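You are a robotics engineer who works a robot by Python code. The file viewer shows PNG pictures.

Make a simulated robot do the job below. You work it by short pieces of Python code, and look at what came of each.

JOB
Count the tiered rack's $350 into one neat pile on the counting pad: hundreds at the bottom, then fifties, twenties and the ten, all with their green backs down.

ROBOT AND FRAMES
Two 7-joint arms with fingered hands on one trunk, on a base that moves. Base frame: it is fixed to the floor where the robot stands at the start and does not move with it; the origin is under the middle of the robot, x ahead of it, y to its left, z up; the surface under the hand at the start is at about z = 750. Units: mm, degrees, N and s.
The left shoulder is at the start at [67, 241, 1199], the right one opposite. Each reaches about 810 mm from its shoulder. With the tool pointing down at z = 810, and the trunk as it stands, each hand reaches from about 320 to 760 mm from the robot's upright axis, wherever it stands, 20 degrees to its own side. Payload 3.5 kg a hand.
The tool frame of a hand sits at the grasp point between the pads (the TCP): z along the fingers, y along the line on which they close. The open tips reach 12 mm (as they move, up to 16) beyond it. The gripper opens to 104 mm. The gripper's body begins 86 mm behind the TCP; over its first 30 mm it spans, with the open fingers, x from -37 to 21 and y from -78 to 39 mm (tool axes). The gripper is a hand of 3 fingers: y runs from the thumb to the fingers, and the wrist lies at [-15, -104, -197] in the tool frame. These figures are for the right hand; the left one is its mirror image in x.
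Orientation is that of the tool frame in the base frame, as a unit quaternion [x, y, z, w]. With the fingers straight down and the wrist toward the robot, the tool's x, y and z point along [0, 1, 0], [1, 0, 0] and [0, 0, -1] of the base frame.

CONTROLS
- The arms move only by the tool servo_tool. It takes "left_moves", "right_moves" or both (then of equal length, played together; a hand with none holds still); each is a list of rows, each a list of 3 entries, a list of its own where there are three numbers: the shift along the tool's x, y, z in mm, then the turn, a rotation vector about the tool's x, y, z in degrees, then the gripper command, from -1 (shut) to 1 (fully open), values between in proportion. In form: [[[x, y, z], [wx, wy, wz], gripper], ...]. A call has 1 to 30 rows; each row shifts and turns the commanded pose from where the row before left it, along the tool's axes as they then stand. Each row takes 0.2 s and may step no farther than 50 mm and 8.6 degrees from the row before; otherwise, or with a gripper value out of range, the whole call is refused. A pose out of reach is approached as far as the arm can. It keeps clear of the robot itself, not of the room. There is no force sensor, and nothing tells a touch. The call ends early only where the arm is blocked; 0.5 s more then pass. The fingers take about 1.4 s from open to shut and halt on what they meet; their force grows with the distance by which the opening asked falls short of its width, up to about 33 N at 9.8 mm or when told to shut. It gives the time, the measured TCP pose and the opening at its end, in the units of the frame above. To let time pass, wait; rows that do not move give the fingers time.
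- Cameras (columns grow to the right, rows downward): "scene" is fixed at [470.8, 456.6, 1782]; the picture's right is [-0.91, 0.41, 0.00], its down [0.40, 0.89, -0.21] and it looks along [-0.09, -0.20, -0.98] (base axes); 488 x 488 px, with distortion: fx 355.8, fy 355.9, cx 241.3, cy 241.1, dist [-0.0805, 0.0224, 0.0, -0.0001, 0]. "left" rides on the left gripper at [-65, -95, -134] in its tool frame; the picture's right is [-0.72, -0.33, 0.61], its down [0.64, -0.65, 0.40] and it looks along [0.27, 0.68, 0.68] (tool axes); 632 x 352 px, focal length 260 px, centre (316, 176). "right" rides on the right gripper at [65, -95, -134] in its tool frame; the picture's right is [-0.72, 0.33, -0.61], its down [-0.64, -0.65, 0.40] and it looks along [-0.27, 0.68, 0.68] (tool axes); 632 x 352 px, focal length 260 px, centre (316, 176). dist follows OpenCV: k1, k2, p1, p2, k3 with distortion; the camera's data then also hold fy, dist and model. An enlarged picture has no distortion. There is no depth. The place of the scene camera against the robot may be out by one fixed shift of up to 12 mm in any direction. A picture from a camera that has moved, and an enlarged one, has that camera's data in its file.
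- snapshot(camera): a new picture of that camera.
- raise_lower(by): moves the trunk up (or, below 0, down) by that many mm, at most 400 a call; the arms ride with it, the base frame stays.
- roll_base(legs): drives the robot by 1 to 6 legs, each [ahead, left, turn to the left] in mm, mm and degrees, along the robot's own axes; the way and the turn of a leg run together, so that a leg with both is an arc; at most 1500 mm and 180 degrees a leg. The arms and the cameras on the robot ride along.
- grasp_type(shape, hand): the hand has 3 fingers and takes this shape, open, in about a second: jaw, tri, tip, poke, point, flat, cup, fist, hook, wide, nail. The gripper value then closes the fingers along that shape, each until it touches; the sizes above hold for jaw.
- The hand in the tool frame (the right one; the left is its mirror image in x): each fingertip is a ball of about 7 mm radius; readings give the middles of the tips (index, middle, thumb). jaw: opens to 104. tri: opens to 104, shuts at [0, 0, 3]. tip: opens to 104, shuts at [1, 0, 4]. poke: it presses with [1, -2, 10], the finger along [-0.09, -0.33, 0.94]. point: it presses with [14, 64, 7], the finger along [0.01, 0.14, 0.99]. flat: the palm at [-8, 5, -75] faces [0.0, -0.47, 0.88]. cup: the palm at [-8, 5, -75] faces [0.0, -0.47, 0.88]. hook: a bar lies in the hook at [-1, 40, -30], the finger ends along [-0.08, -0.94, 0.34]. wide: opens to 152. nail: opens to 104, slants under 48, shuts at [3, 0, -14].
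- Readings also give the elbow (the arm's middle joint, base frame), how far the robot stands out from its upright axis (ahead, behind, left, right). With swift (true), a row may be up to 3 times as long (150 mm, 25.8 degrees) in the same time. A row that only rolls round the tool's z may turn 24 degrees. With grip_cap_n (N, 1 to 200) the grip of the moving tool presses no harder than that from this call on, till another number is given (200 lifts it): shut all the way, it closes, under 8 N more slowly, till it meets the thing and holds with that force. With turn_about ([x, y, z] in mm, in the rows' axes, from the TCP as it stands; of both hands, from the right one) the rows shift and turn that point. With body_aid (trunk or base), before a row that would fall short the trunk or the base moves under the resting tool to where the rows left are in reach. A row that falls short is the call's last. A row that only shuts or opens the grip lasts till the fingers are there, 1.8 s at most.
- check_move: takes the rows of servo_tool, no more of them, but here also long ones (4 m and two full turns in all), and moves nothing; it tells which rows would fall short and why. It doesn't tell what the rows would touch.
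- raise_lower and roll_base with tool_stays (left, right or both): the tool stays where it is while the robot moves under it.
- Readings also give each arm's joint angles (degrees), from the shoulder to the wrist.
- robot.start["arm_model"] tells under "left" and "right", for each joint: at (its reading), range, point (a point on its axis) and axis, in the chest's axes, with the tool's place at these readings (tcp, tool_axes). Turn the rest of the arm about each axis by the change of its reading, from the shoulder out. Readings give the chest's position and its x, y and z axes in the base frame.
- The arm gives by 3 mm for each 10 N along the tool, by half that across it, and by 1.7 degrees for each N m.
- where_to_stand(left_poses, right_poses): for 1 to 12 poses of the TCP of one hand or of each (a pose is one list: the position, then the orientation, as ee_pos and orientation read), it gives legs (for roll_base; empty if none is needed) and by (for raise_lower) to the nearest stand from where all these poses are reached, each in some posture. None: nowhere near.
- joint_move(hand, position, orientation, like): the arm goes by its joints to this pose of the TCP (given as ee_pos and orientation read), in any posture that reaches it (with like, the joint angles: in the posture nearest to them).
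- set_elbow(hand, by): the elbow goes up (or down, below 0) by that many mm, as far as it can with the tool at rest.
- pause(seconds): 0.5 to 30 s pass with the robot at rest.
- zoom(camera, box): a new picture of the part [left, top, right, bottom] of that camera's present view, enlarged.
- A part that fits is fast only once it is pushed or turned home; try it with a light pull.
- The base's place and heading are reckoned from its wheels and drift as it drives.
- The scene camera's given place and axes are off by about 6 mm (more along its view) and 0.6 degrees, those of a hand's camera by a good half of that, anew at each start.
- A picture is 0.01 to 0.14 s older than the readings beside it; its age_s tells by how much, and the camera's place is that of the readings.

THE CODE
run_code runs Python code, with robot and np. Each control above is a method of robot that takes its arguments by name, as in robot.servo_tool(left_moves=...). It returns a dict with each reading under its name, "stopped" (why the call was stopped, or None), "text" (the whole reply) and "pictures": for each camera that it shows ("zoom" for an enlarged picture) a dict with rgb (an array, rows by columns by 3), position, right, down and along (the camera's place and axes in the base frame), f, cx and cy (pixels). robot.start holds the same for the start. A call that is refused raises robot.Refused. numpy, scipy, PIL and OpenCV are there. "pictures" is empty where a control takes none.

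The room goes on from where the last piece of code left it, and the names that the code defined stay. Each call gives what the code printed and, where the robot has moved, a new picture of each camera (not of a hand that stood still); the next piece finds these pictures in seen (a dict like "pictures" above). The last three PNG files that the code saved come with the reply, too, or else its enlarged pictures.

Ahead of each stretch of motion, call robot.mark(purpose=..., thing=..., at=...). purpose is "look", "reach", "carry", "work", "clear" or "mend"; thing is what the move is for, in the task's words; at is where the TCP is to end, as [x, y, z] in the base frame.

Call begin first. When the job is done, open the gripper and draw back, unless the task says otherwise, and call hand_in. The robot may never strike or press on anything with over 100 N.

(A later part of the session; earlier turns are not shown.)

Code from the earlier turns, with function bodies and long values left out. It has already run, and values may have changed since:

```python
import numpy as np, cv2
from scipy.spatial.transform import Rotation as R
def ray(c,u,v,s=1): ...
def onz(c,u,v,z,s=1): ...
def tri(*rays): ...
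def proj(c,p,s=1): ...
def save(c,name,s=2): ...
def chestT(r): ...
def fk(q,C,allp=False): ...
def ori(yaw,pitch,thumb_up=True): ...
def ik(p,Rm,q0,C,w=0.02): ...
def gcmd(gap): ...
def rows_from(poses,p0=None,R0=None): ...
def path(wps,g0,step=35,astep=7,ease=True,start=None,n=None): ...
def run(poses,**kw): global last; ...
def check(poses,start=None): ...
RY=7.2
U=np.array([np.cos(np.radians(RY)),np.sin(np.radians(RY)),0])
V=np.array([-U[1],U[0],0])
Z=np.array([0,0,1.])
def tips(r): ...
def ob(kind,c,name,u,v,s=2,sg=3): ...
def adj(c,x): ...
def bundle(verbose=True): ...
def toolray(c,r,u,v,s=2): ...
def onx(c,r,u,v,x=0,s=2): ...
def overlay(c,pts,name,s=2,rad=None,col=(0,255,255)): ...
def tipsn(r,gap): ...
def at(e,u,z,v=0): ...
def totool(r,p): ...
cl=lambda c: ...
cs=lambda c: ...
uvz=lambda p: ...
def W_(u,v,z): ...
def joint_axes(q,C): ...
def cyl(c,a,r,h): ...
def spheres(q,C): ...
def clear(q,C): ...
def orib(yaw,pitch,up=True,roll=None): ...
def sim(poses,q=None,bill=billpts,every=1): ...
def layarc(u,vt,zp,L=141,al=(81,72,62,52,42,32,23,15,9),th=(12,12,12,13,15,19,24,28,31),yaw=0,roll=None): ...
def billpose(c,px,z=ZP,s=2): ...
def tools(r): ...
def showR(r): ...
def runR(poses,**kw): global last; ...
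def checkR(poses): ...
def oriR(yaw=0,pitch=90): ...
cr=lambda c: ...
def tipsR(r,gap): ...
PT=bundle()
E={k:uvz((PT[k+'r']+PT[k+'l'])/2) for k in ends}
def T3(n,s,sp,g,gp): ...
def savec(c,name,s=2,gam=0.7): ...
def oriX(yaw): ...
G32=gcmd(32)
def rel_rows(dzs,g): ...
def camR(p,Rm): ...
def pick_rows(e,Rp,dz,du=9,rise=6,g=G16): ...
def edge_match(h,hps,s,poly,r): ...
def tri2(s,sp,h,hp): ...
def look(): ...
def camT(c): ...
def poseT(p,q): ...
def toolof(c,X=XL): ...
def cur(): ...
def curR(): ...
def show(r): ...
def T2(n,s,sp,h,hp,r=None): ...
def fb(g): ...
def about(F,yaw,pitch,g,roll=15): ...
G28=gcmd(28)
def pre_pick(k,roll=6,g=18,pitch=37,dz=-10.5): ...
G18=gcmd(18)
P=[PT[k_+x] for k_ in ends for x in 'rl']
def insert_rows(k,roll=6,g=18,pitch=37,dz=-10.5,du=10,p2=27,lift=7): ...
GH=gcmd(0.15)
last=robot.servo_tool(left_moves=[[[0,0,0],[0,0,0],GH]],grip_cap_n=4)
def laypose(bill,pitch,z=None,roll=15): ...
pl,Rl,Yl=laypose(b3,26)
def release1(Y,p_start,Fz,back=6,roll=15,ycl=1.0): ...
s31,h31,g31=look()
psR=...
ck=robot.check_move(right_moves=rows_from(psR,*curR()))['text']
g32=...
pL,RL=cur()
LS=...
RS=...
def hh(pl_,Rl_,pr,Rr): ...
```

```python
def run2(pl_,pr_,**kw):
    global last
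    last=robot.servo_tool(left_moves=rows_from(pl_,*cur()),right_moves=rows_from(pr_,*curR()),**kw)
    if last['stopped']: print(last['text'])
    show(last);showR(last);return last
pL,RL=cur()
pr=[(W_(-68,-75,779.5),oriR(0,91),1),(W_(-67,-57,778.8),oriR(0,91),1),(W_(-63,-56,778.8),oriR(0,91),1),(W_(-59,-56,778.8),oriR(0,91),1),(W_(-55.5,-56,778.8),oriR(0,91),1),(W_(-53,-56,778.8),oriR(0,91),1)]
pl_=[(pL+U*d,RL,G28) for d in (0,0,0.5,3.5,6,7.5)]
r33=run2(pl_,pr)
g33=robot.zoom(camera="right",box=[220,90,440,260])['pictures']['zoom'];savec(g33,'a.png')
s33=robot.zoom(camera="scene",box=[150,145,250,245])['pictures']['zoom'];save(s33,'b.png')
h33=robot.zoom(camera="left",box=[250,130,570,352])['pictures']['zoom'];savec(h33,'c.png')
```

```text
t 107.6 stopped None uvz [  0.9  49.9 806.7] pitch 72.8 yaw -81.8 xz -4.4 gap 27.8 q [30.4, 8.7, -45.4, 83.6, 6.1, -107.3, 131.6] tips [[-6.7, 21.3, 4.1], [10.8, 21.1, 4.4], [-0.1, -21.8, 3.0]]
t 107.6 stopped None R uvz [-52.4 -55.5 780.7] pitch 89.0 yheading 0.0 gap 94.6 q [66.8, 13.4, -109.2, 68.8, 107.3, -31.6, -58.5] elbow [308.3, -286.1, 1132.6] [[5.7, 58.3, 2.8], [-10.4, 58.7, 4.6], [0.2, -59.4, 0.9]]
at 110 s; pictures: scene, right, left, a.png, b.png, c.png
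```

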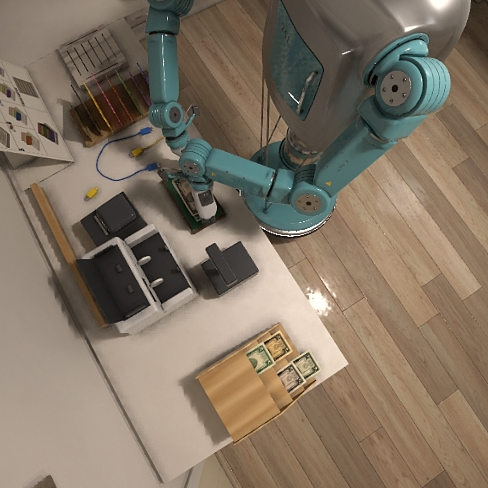

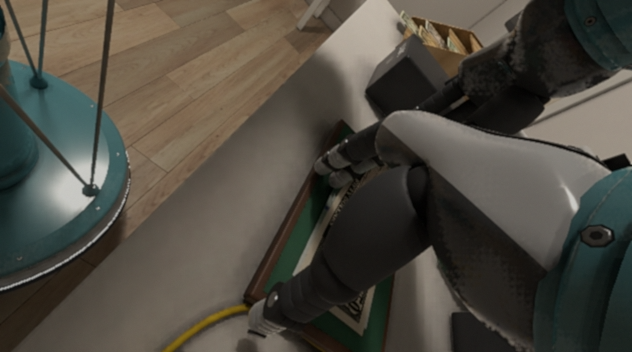

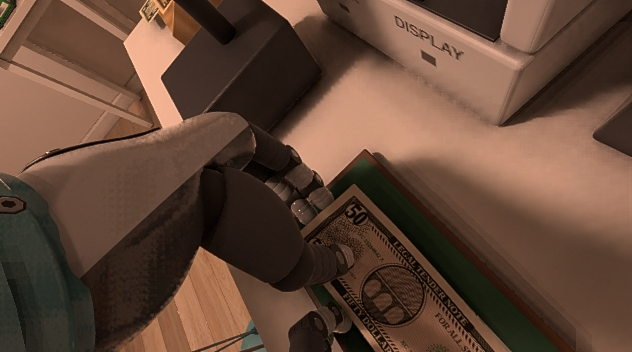

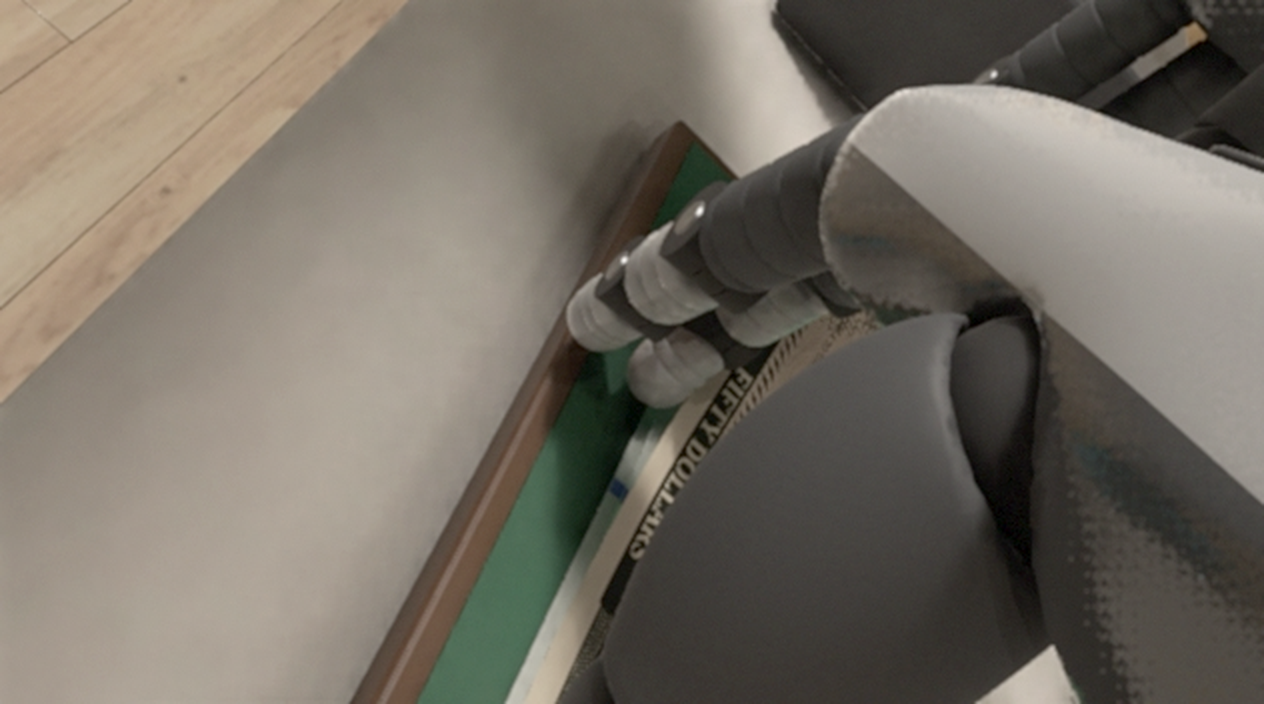

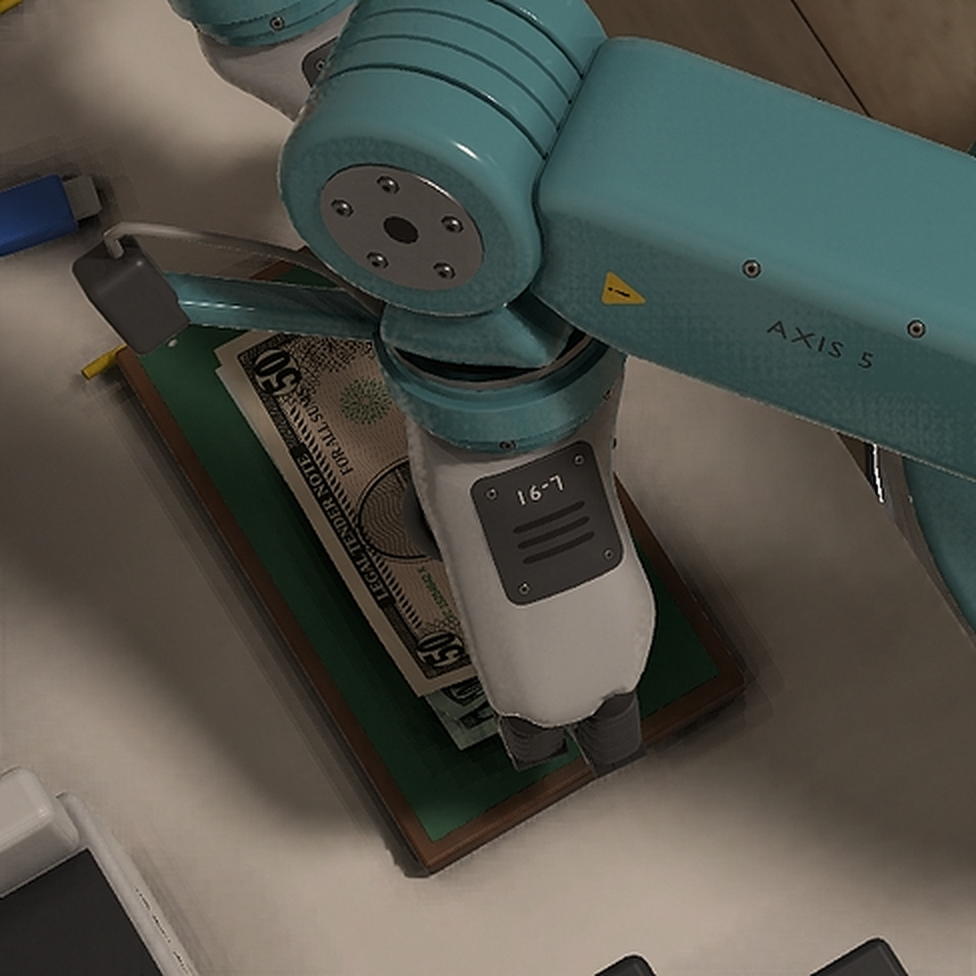

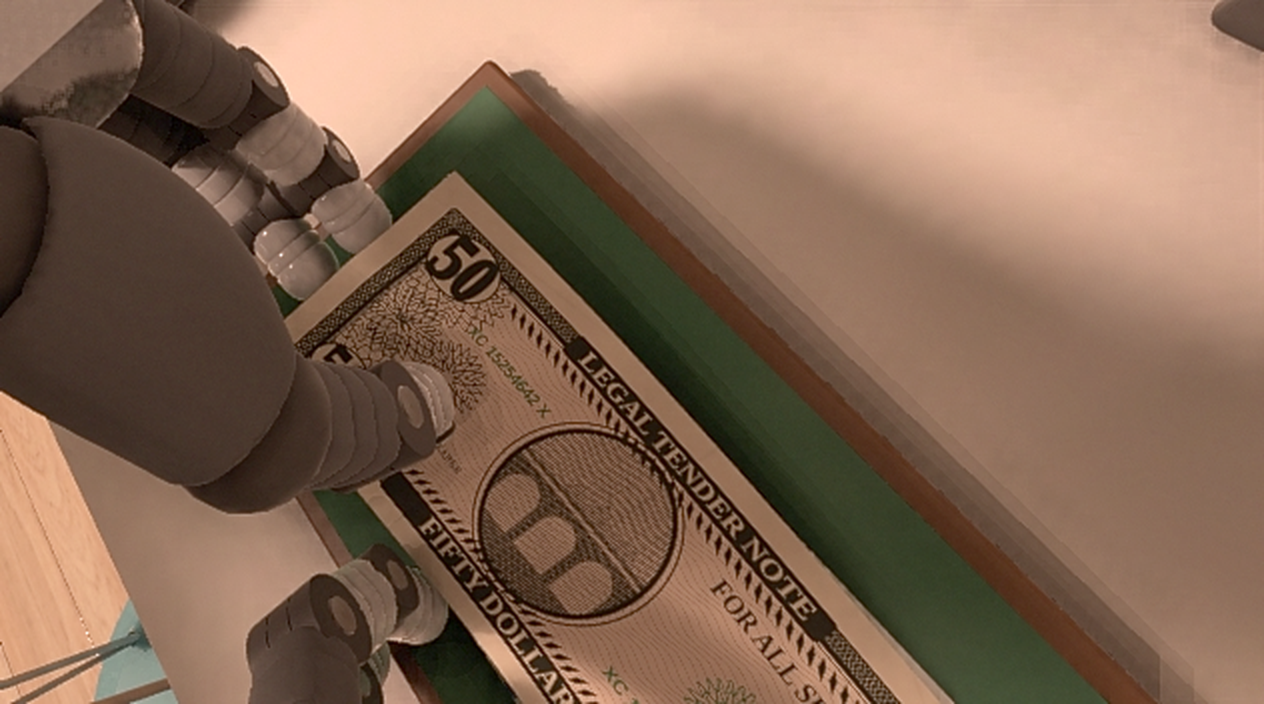

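```python
pL,RL=cur();F1=pL+RL.apply(fb(28));print(uvz(F1))
robot.mark(purpose="clear",thing="fifty on the pile",at=[float(x) for x in W_(-74,125,876)])
pl_=[about(F1-U*0.3,Yl,73,28),about(F1+V*5-U*2,Yl,73,28),about(F1+V*12-U*2.5,Yl,73,28),about(F1+V*20-U*3+Z*3,Yl,72,28),about(F1+V*27+Z*16-U*6,Yl,69,28),about(F1+V*37+Z*38-U*25,Yl+2,64,26),about(F1+V*52+Z*58-U*55,Yl+6,59,24),about(F1+V*68+Z*68-U*75,Yl+10,56,22)]
WAIT=(W_(10,-180,850),oriX(48),gcmd(60))
pr=[(W_(-59,-56,780),oriR(0,91),1),(W_(-66,-62,790),oriR(0,91),1)]
pr+=path([(W_(-55,-115,825),oriR(-14,91),gcmd(90)),WAIT],1,start=pr[-1][:2],n=6,ease=False)
print([np.round(np.linalg.norm(r[0]),0) for r in rows_from(pr,*curR())],[np.round(np.linalg.norm(r[1]),1) for r in rows_from(pr,*curR())])
r34=run2(pl_,pr)
s34,h34,g34=look()
```

```text
[  0.7  69.5 797.1]
[np.float64(8.0), np.float64(14.0), np.float64(36.0), np.float64(29.0), np.float64(24.0), np.float64(25.0), np.float64(24.0), np.float64(25.0)] [np.float64(0.2), np.float64(0.0), np.float64(7.0), np.float64(7.0), np.float64(7.0), np.float64(7.0), np.float64(7.0), np.float64(7.0)]
t 115.8 stopped None uvz [-72.5 124.5 877.7] pitch 56.2 yaw -71.9 xz -8.3 gap 23.0 q [8.9, 25.2, -27.1, 124.4, 17.2, -112.0, 138.7] tips [[-6.6, 18.1, 4.5], [11.3, 18.0, 3.7], [0.2, -18.3, 2.9]]
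t 115.8 stopped None R uvz [   6.3 -177.7  851.2] pitch 89.8 yheading -42.2 gap 61.2 q [78.2, 34.8, -112.6, 90.7, 61.7, -23.1, 17.9] elbow [293.3, -391.4, 1196.4] [[6.1, 36.5, 3.9], [-10.8, 37.5, 3.8], [0.0, -35.7, 3.5]]
at 116 s; pictures: scene, right, left, a.png, b.png, c.png
```

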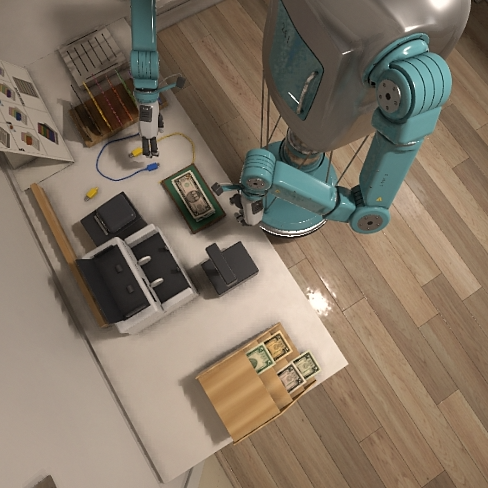

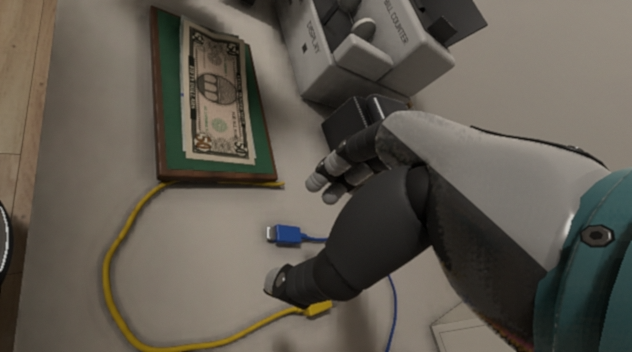

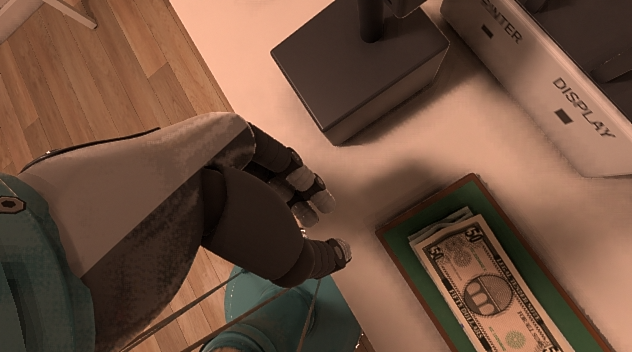

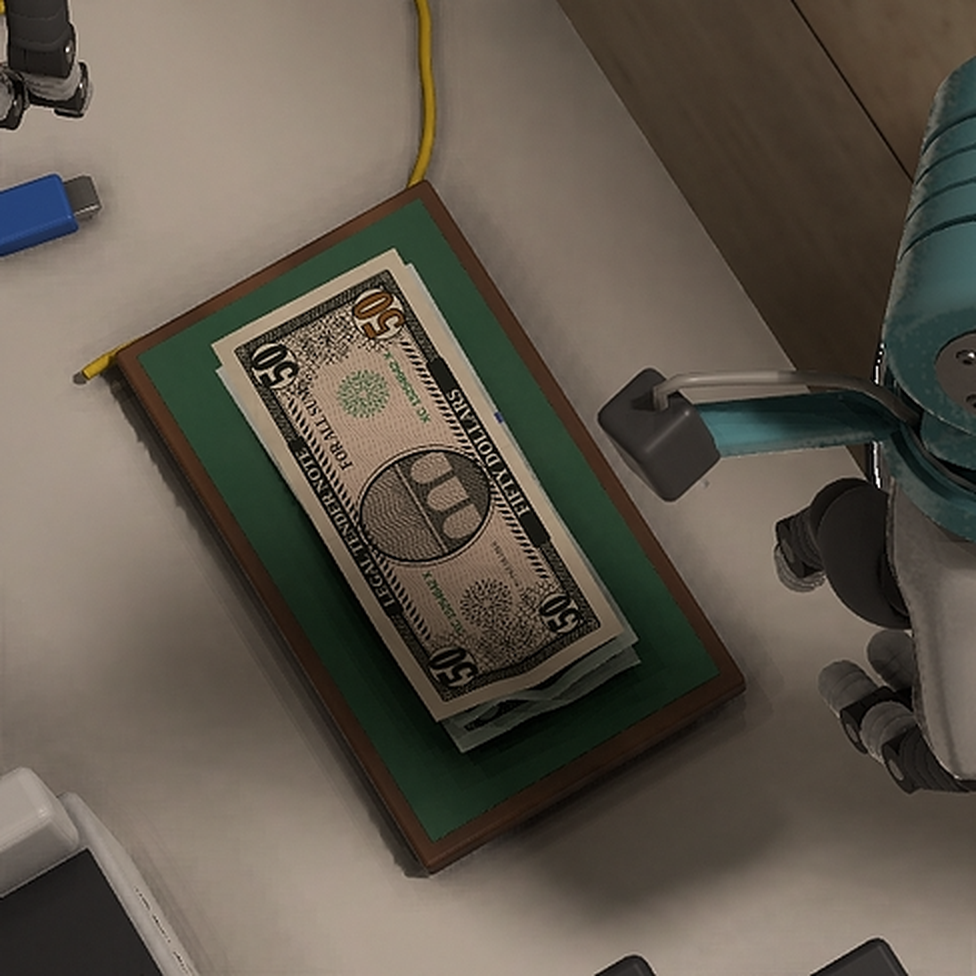

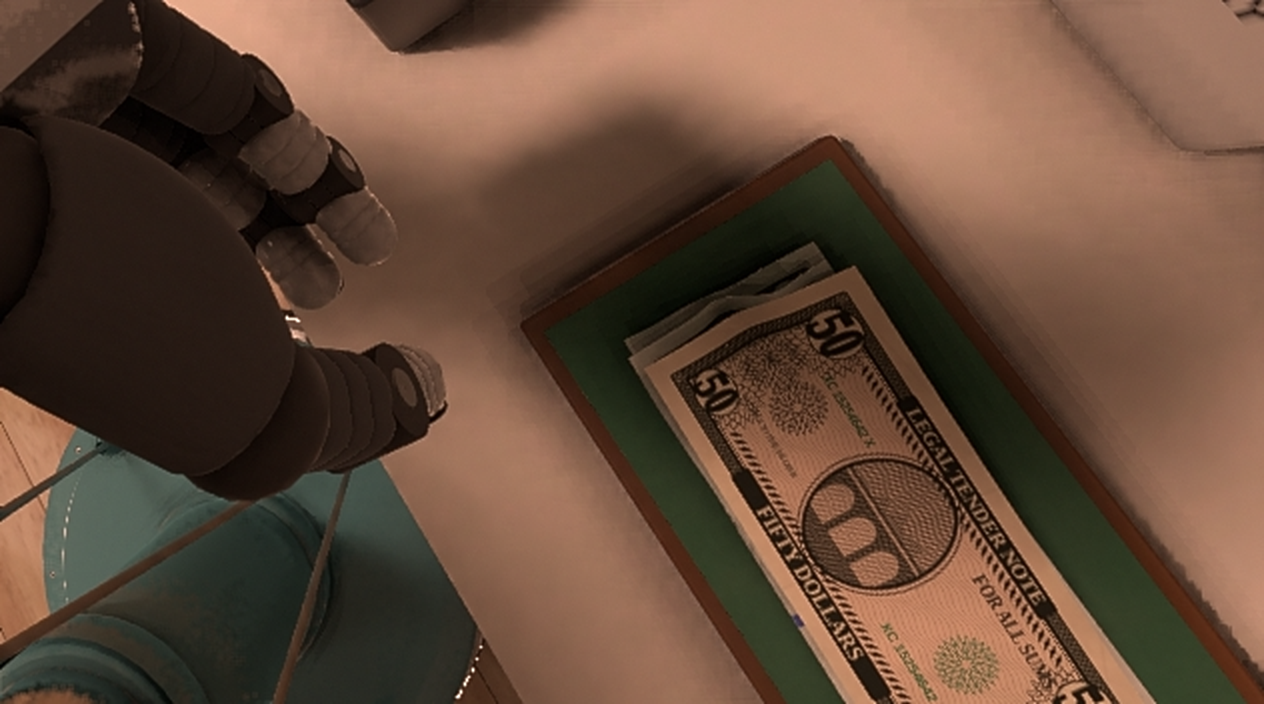

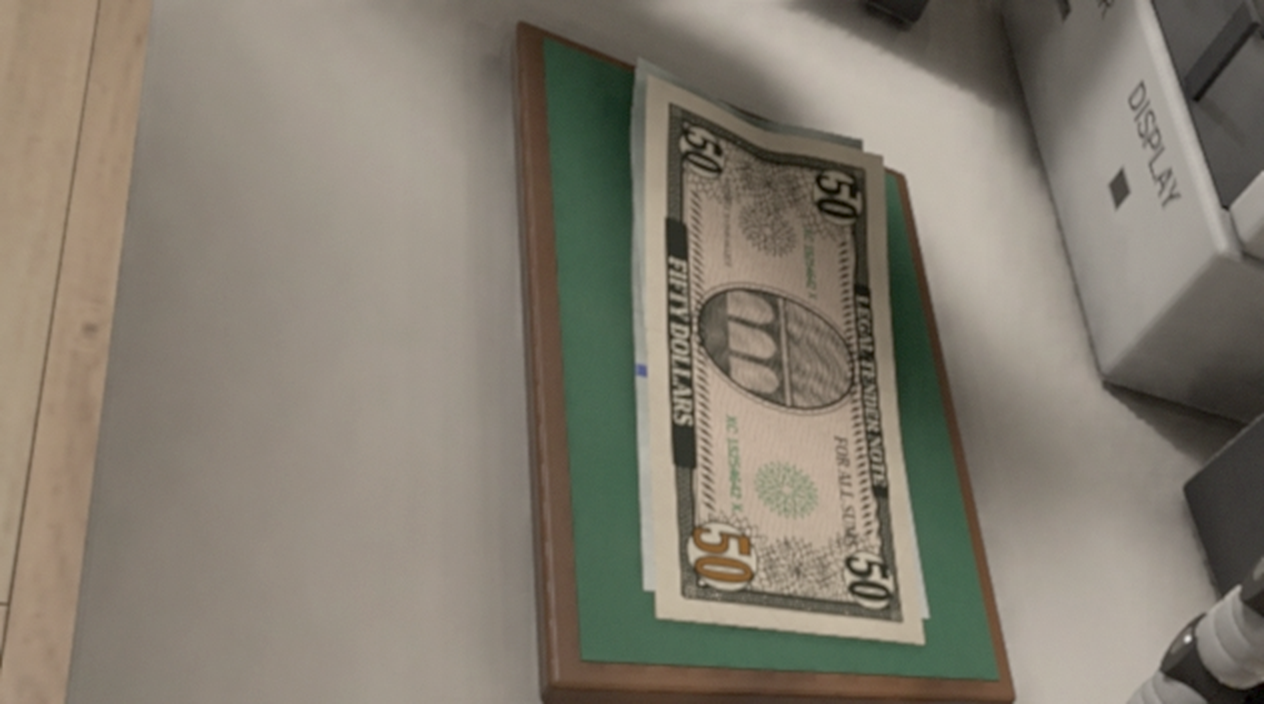

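```python
T3('back',s34,(436,722),g34,(883,156));T3('front',s34,(627,629),g34,(650,74));T3('rosette',s34,(487,604),g34,(769,230));T3('tip back',s34,(210,344),g34,(925,644));T3('tip front',s34,(395,248),g34,(655,617))
k='B2';e=E[k];a,b=pre_pick(k)
ps=path([(W_(-112,260,875),orib(RY-42,46,True,10),G18),(W_(-95,480,855),orib(RY-8,39,True,7),G18),a,b],gcmd(22),step=44,astep=8)
sim(ps,bill=[],every=2)
robot.mark(purpose="reach",thing="fifty on the second tier",at=[float(x) for x in about(W_(e[0]+10,e[1],e[2]-3.5),RY,27,18,6)[0]])
r35=run(ps)
h35=robot.zoom(camera="left",box=[230,120,500,320])['pictures']['zoom']
overlay(cl(h35),P,'a.png');print(uvz(cur()[0]),uvz(b[0]))
```

```text
back [ 33.   62.7 789.1] [0.5, 0.5]
front [-31.2  65.6 783. ] [0.4, 0.4]
rosette [  0.2  33.1 774.1] [0.1, 0.1]
tip back [ 30.6 -90.7 766.2] [0.4, 0.4]
tip front [-35.9 -88.6 765.6] [0.3, 0.3]
0 [-79.2 137.5 877.5] [   6.   26.  -24.  127.   17. -111.  141.] 0.0 (np.float64(57.9), 'fing', 'dbase') bill 0 
2 [-101.9  190.6  876.8] [  -8.   28.  -11.  133.   20. -106.  148.] 0.0 (np.float64(59.6), 'fing', 'dbase') bill 0 
4 [-112.   252.1  875.2] [-20.  28.   6. 134.  25. -99. 151.] 0.0 (np.float64(67.6), 'fing', 'dbase') bill 0 
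6 [-109.2  325.6  871.5] [-25.  26.  20. 130.  31. -93. 151.] 0.0 (np.float64(71.2), 'fing', 'dbase') bill 0 
8 [-102.5  411.4  863.7] [-25.  25.  32. 120.  36. -88. 151.] 0.0 (np.float64(74.8), 'fing', 'rackR') bill 0 
10 [-92.5 494.5 852.8] [-21.  27.  39. 106.  39. -84. 150.] 0.0 (np.float64(71.8), 'fing', 'rackR') bill 0 
12 [-59.3 576.2 832.2] [-11.  35.  39.  83.  41. -77. 145.] 0.0 (np.float64(47.9), 'fing', 'rackL') bill 0 
14 [-15.1 583.6 802.8] [  1.  36.  32.  67.  38. -71. 143.] 0.0 (np.float64(25.8), 'fing', 'rackL') bill 0 
t 119.3 stopped None uvz [-13.9 583.4 801.9] pitch 37.2 yaw -0.3 xz -4.5 gap 18.3 q [0.9, 38.1, 29.4, 66.3, 39.9, -69.7, 144.5] tips [[-5.8, 17.0, 3.8], [11.4, 16.8, 4.0], [0.0, -16.8, 3.2]]
[-12.9 583.8 802.4] [-15.1 583.6 802.8]
at 119 s; pictures: scene, left, a.png
```

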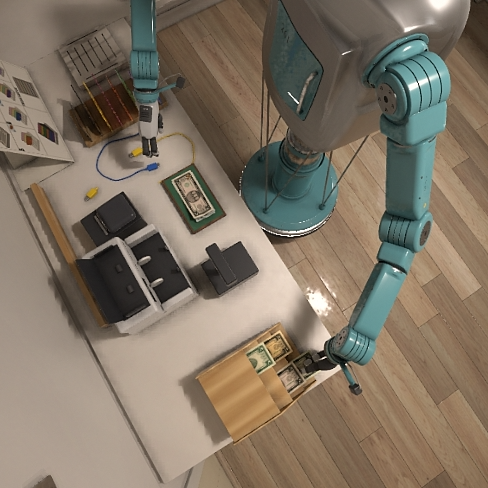

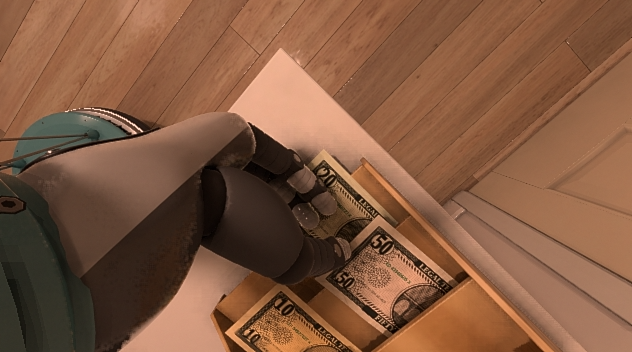

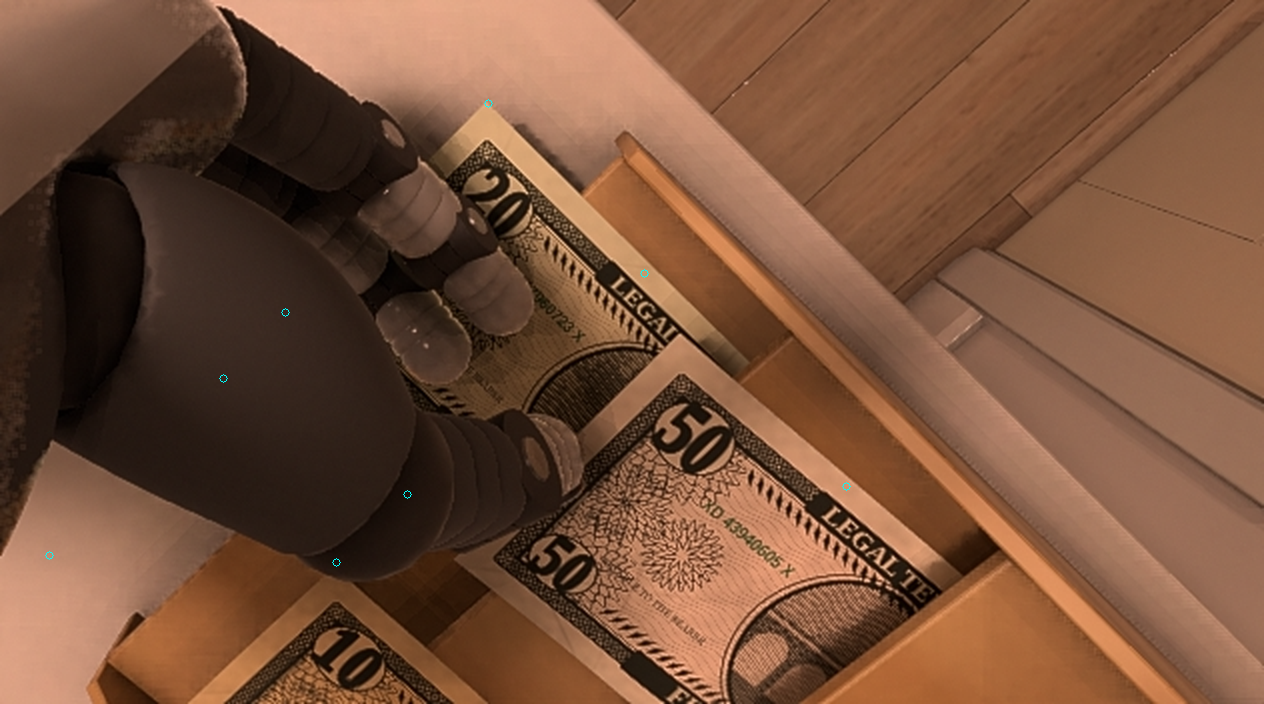

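```python
s35=robot.zoom(camera="scene",box=[245,325,335,415])['pictures']['zoom'];save(s35,'a.png')
print('corner L',uvz(onz(cl(h35),679,334,796,2)),'frame L',uvz(onz(cl(h35),682,374,796,2)),'frame R',uvz(onz(cl(h35),491,556,796,2)))
print('shelf edge',uvz(onz(cl(h35),787,339,796,2)),uvz(onz(cl(h35),745,380,796,2)),uvz(onz(cl(h35),487,595,796,2)))
print('B1 corner',uvz(onz(cl(h35),489,104,770.5,2)),'A2l',uvz(onz(cl(h35),337,570,796,2)), uvz(PT['A2l']))
```

```text
corner L [  8.  611.8 796. ] frame L [ 14.4 606.5 796. ] frame R [ 15.9 551.7 796. ]
shelf edge [ 23.2 625.3 796. ] [ 23.8 614.1 796. ] [ 21.6 544.5 796. ]
B1 corner [-46.9 615.8 770.5] A2l [ -4.3 526.5 796. ] [ -5.7 527.7 796. ]
at 119 s; pictures: a.png
```

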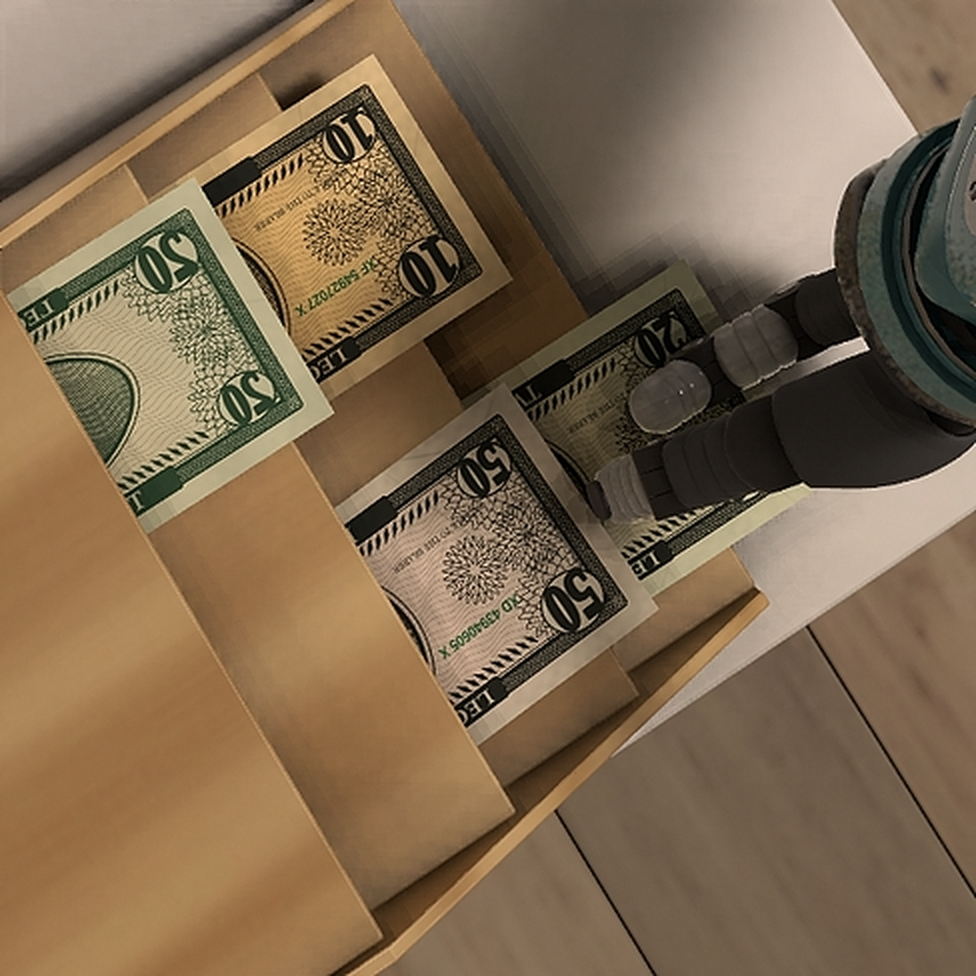

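```python
e=np.array([8.8,579.,796.]);YB=RY+1.5
robot.mark(purpose="mend",thing="fifty on the second tier",at=[float(x) for x in about(W_(e[0]-7,e[1],e[2]+1),YB,32,18,6)[0]])
f=lambda a,z,p:about(W_(e[0]+a,e[1],e[2]+z),YB,p,18,6)
ps=[f(-16,-10,37),f(-3,-10.5,37),f(4.5,-10.5,37),f(4.5,-5,35),f(3.5,1,32),f(-1,1.5,32),f(-7.5,1.5,32)]
r36=run(ps)
h36=robot.zoom(camera="left",box=[270,160,430,300])['pictures']['zoom'];save(h36,'a.png')
s36=robot.zoom(camera="scene",box=[265,345,325,405])['pictures']['zoom'];savec(s36,'b.png')
```

```text
t 121.1 stopped None uvz [  5.5 578.2 814.7] pitch 31.9 yaw 1.4 xz -5.1 gap 18.3 q [1.0, 35.9, 31.2, 69.3, 39.3, -66.8, 146.0] tips [[-5.8, 17.0, 3.8], [11.4, 16.8, 4.0], [0.0, -16.8, 3.2]]
at 121 s; pictures: scene, left, a.png, b.png
```

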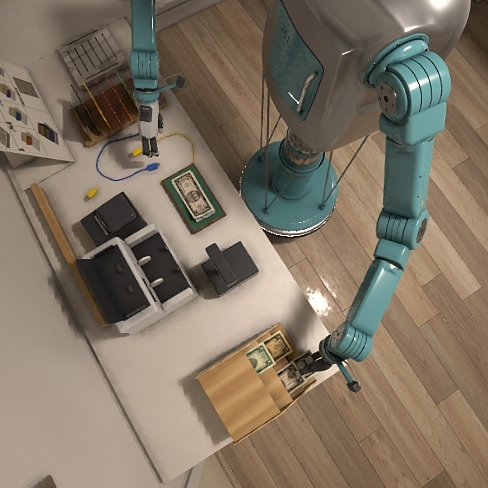

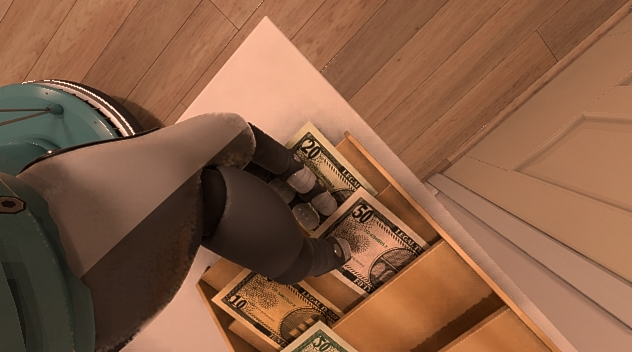

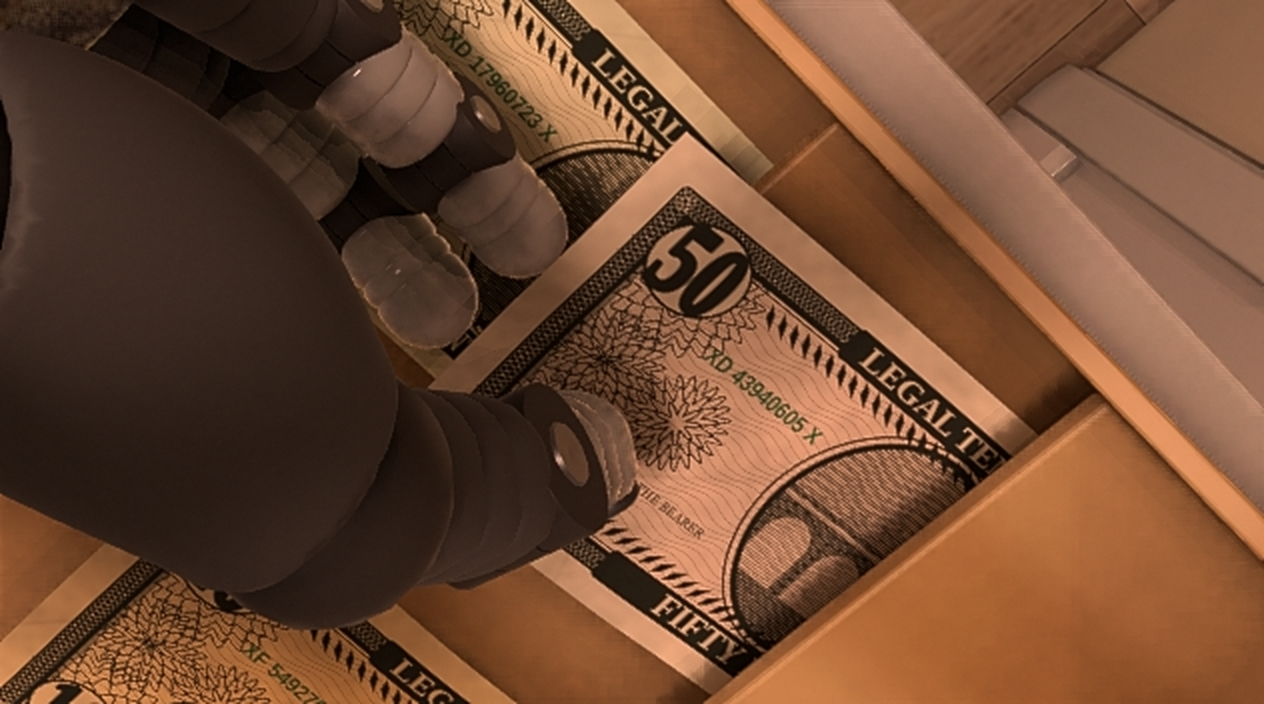

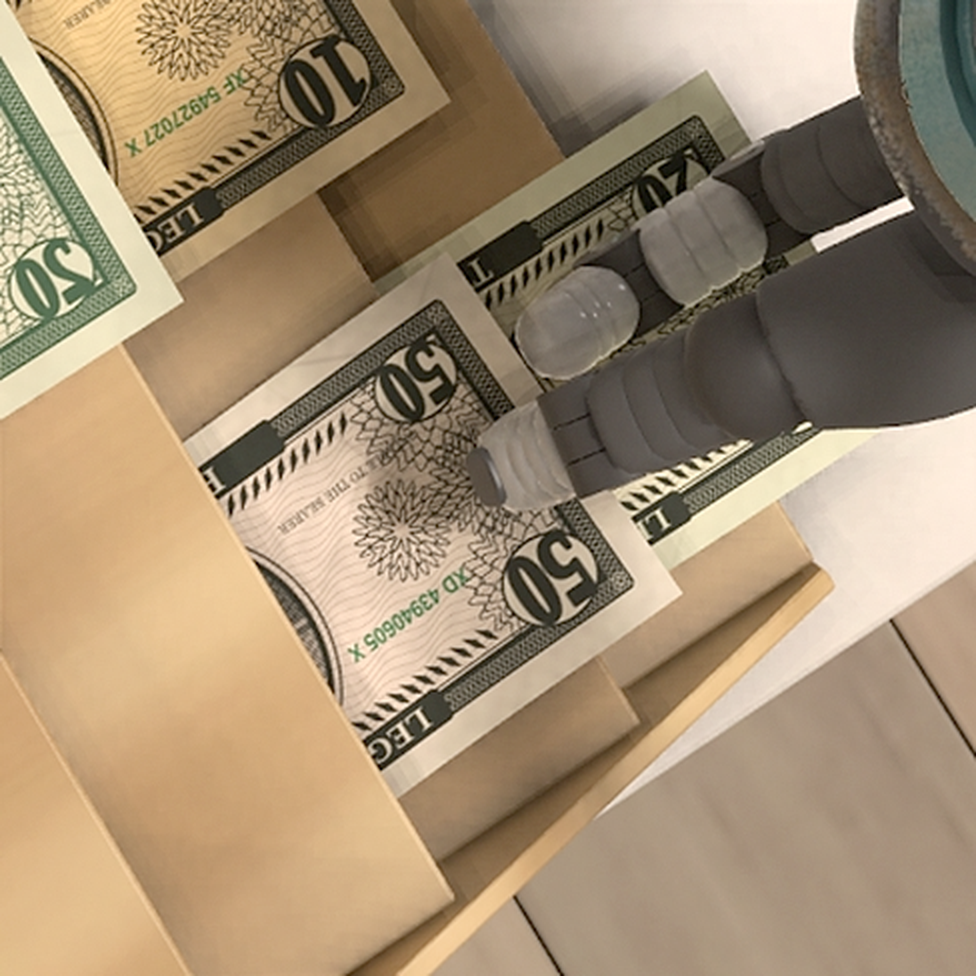

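```python
cL=uvz(onz(cs(s36),681,594,796,2));cR=uvz(onz(cs(s36),446,252,796,2));print(cL,cR,uvz(onz(cl(h36),688,136,796,2)),'shelf',uvz(onz(cs(s36),640,722,796,2)),uvz(onz(cl(h36),838,124,796,2)))
e=(cL+cR)/2;e[2]=796
robot.mark(purpose="reach",thing="fifty on the second tier",at=[float(x) for x in about(W_(e[0]+12,e[1],e[2]+10),YB,28,18,6)[0]])
ps=[f(-10,-7,36),f(-4,-10.5,37),f(5,-10.5,37),f(5,-4,35),f(5,3,32),f(6.5,9,30),f(12,10,28)]
print(e)
r37=run(ps)
h37=robot.zoom(camera="left",box=[270,160,430,300])['pictures']['zoom'];save(h37,'a.png')
s37=robot.zoom(camera="scene",box=[265,345,325,405])['pictures']['zoom'];savec(s37,'b.png')
```

```text
[  5.2 615.1 796. ] [  8.5 548.1 796. ] [  9.1 610.  796. ] shelf [ 22.5 628.3 796. ] [ 23.  626.2 796. ]
[  6.9 581.6 796. ]
t 122.9 stopped None uvz [ 22.  582.2 819.2] pitch 28.1 yaw 1.6 xz -5.5 gap 18.3 q [2.9, 36.4, 30.4, 66.6, 41.2, -62.7, 144.3] tips [[-5.8, 17.0, 3.8], [11.2, 15.5, 4.3], [0.0, -16.8, 3.2]]
at 123 s; pictures: scene, left, a.png, b.png
```

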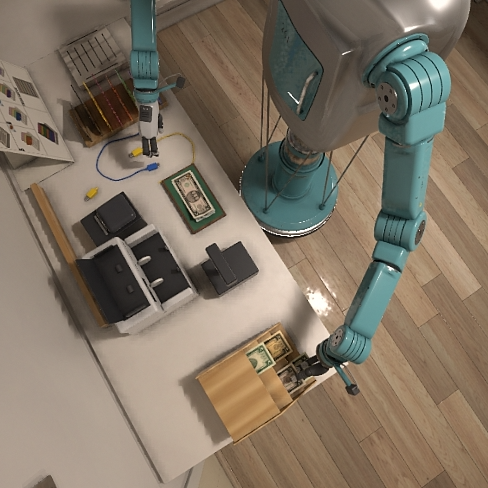

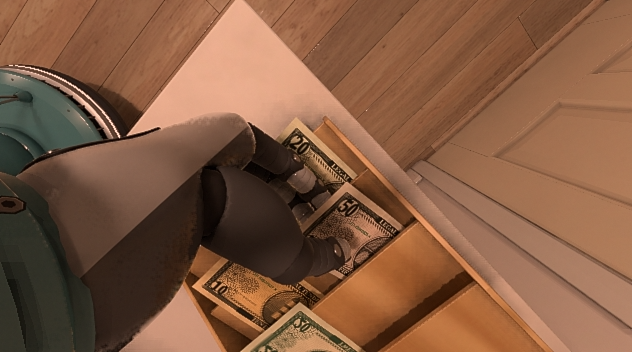

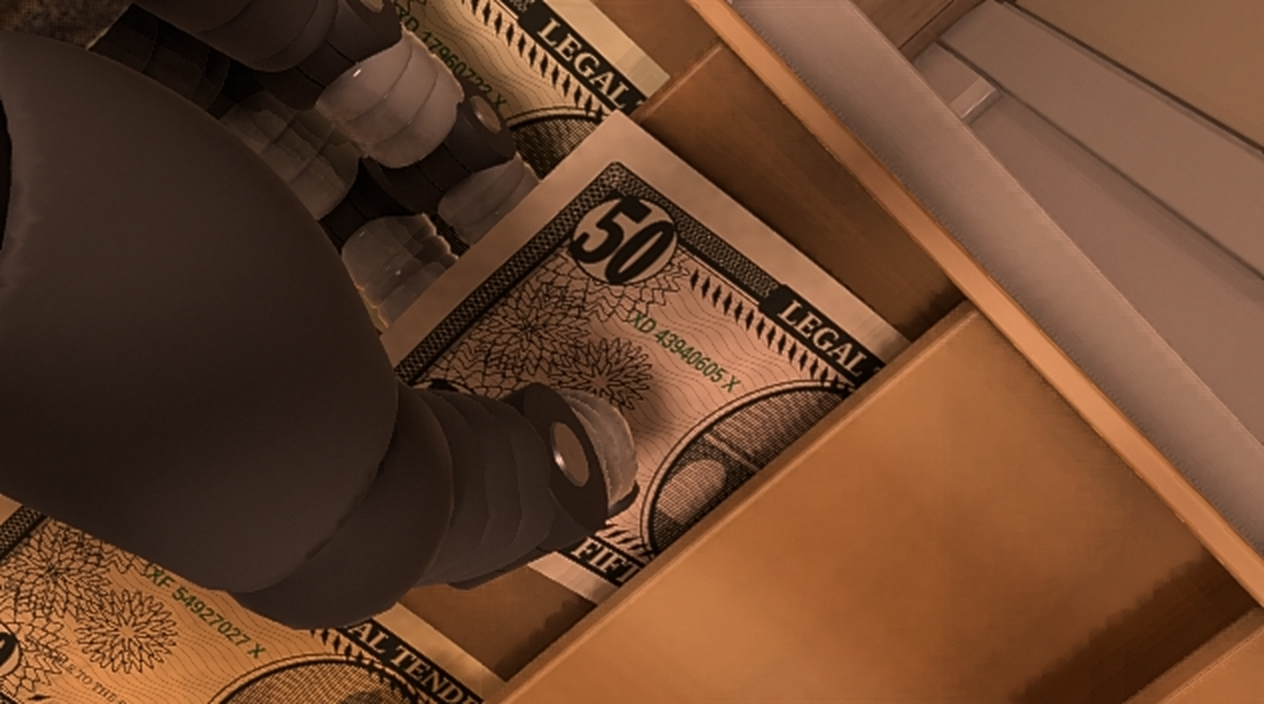

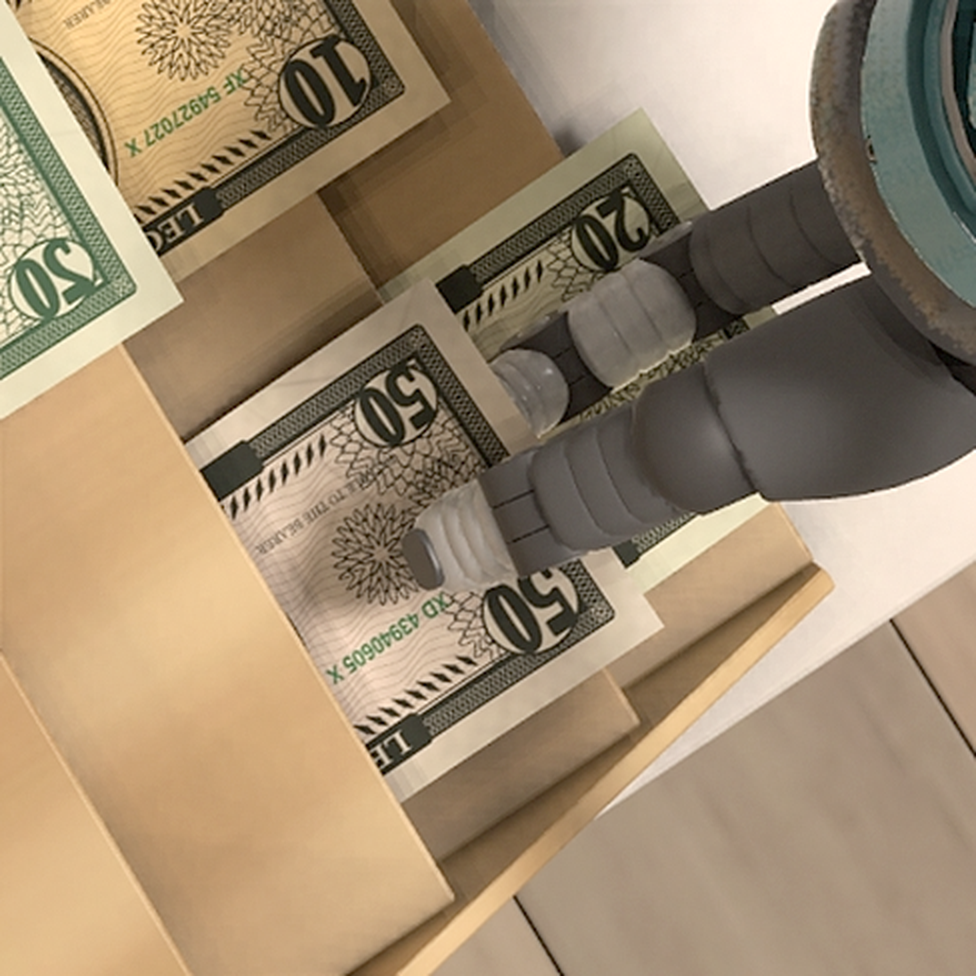

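```python
# keep track of the commanded pose, since the measured one has some play
CMD={'p':cur()[0],'R':cur()[1]}
def run(poses,**kw):
    global last
    rows=rows_from(poses,CMD['p'],CMD['R'])
    last=robot.servo_tool(left_moves=rows,**kw)
    if last['stopped']: print(last['text'])
    p,Rm=cur();err=p-poses[-1][0]
    CMD['p']=np.array(poses[-1][0])+0.35*err;CMD['R']=poses[-1][1]*R.from_rotvec(0.35*(poses[-1][1].inv()*Rm).as_rotvec())
    show(last);print(' err uvz',np.array([err@U,err@V,err[2]]));return last
p0,R0=cur()
ps=[(p0+U*1.5+Z*2.5,R0,G18),(p0+U*5+Z*2.5,R0,G18),(p0+U*5+Z*2.5,R0,GH)]
r38=run(ps)
h38=robot.zoom(camera="left",box=[270,160,430,300])['pictures']['zoom'];save(h38,'a.png')
s38=robot.zoom(camera="scene",box=[265,345,325,405])['pictures']['zoom'];savec(s38,'b.png')
```

```text
t 125.0 stopped None uvz [ 28.1 582.3 822.3] pitch 28.1 yaw 1.5 xz -5.4 gap 0.0 q [3.8, 36.6, 29.9, 66.1, 40.9, -63.1, 144.5] tips [[-7.4, 4.0, 5.0], [11.3, 2.6, 4.6], [-0.1, -8.7, 4.3]]
 err uvz [ 1.  -0.3  1.9]
at 125 s; pictures: scene, left, a.png, b.png
```

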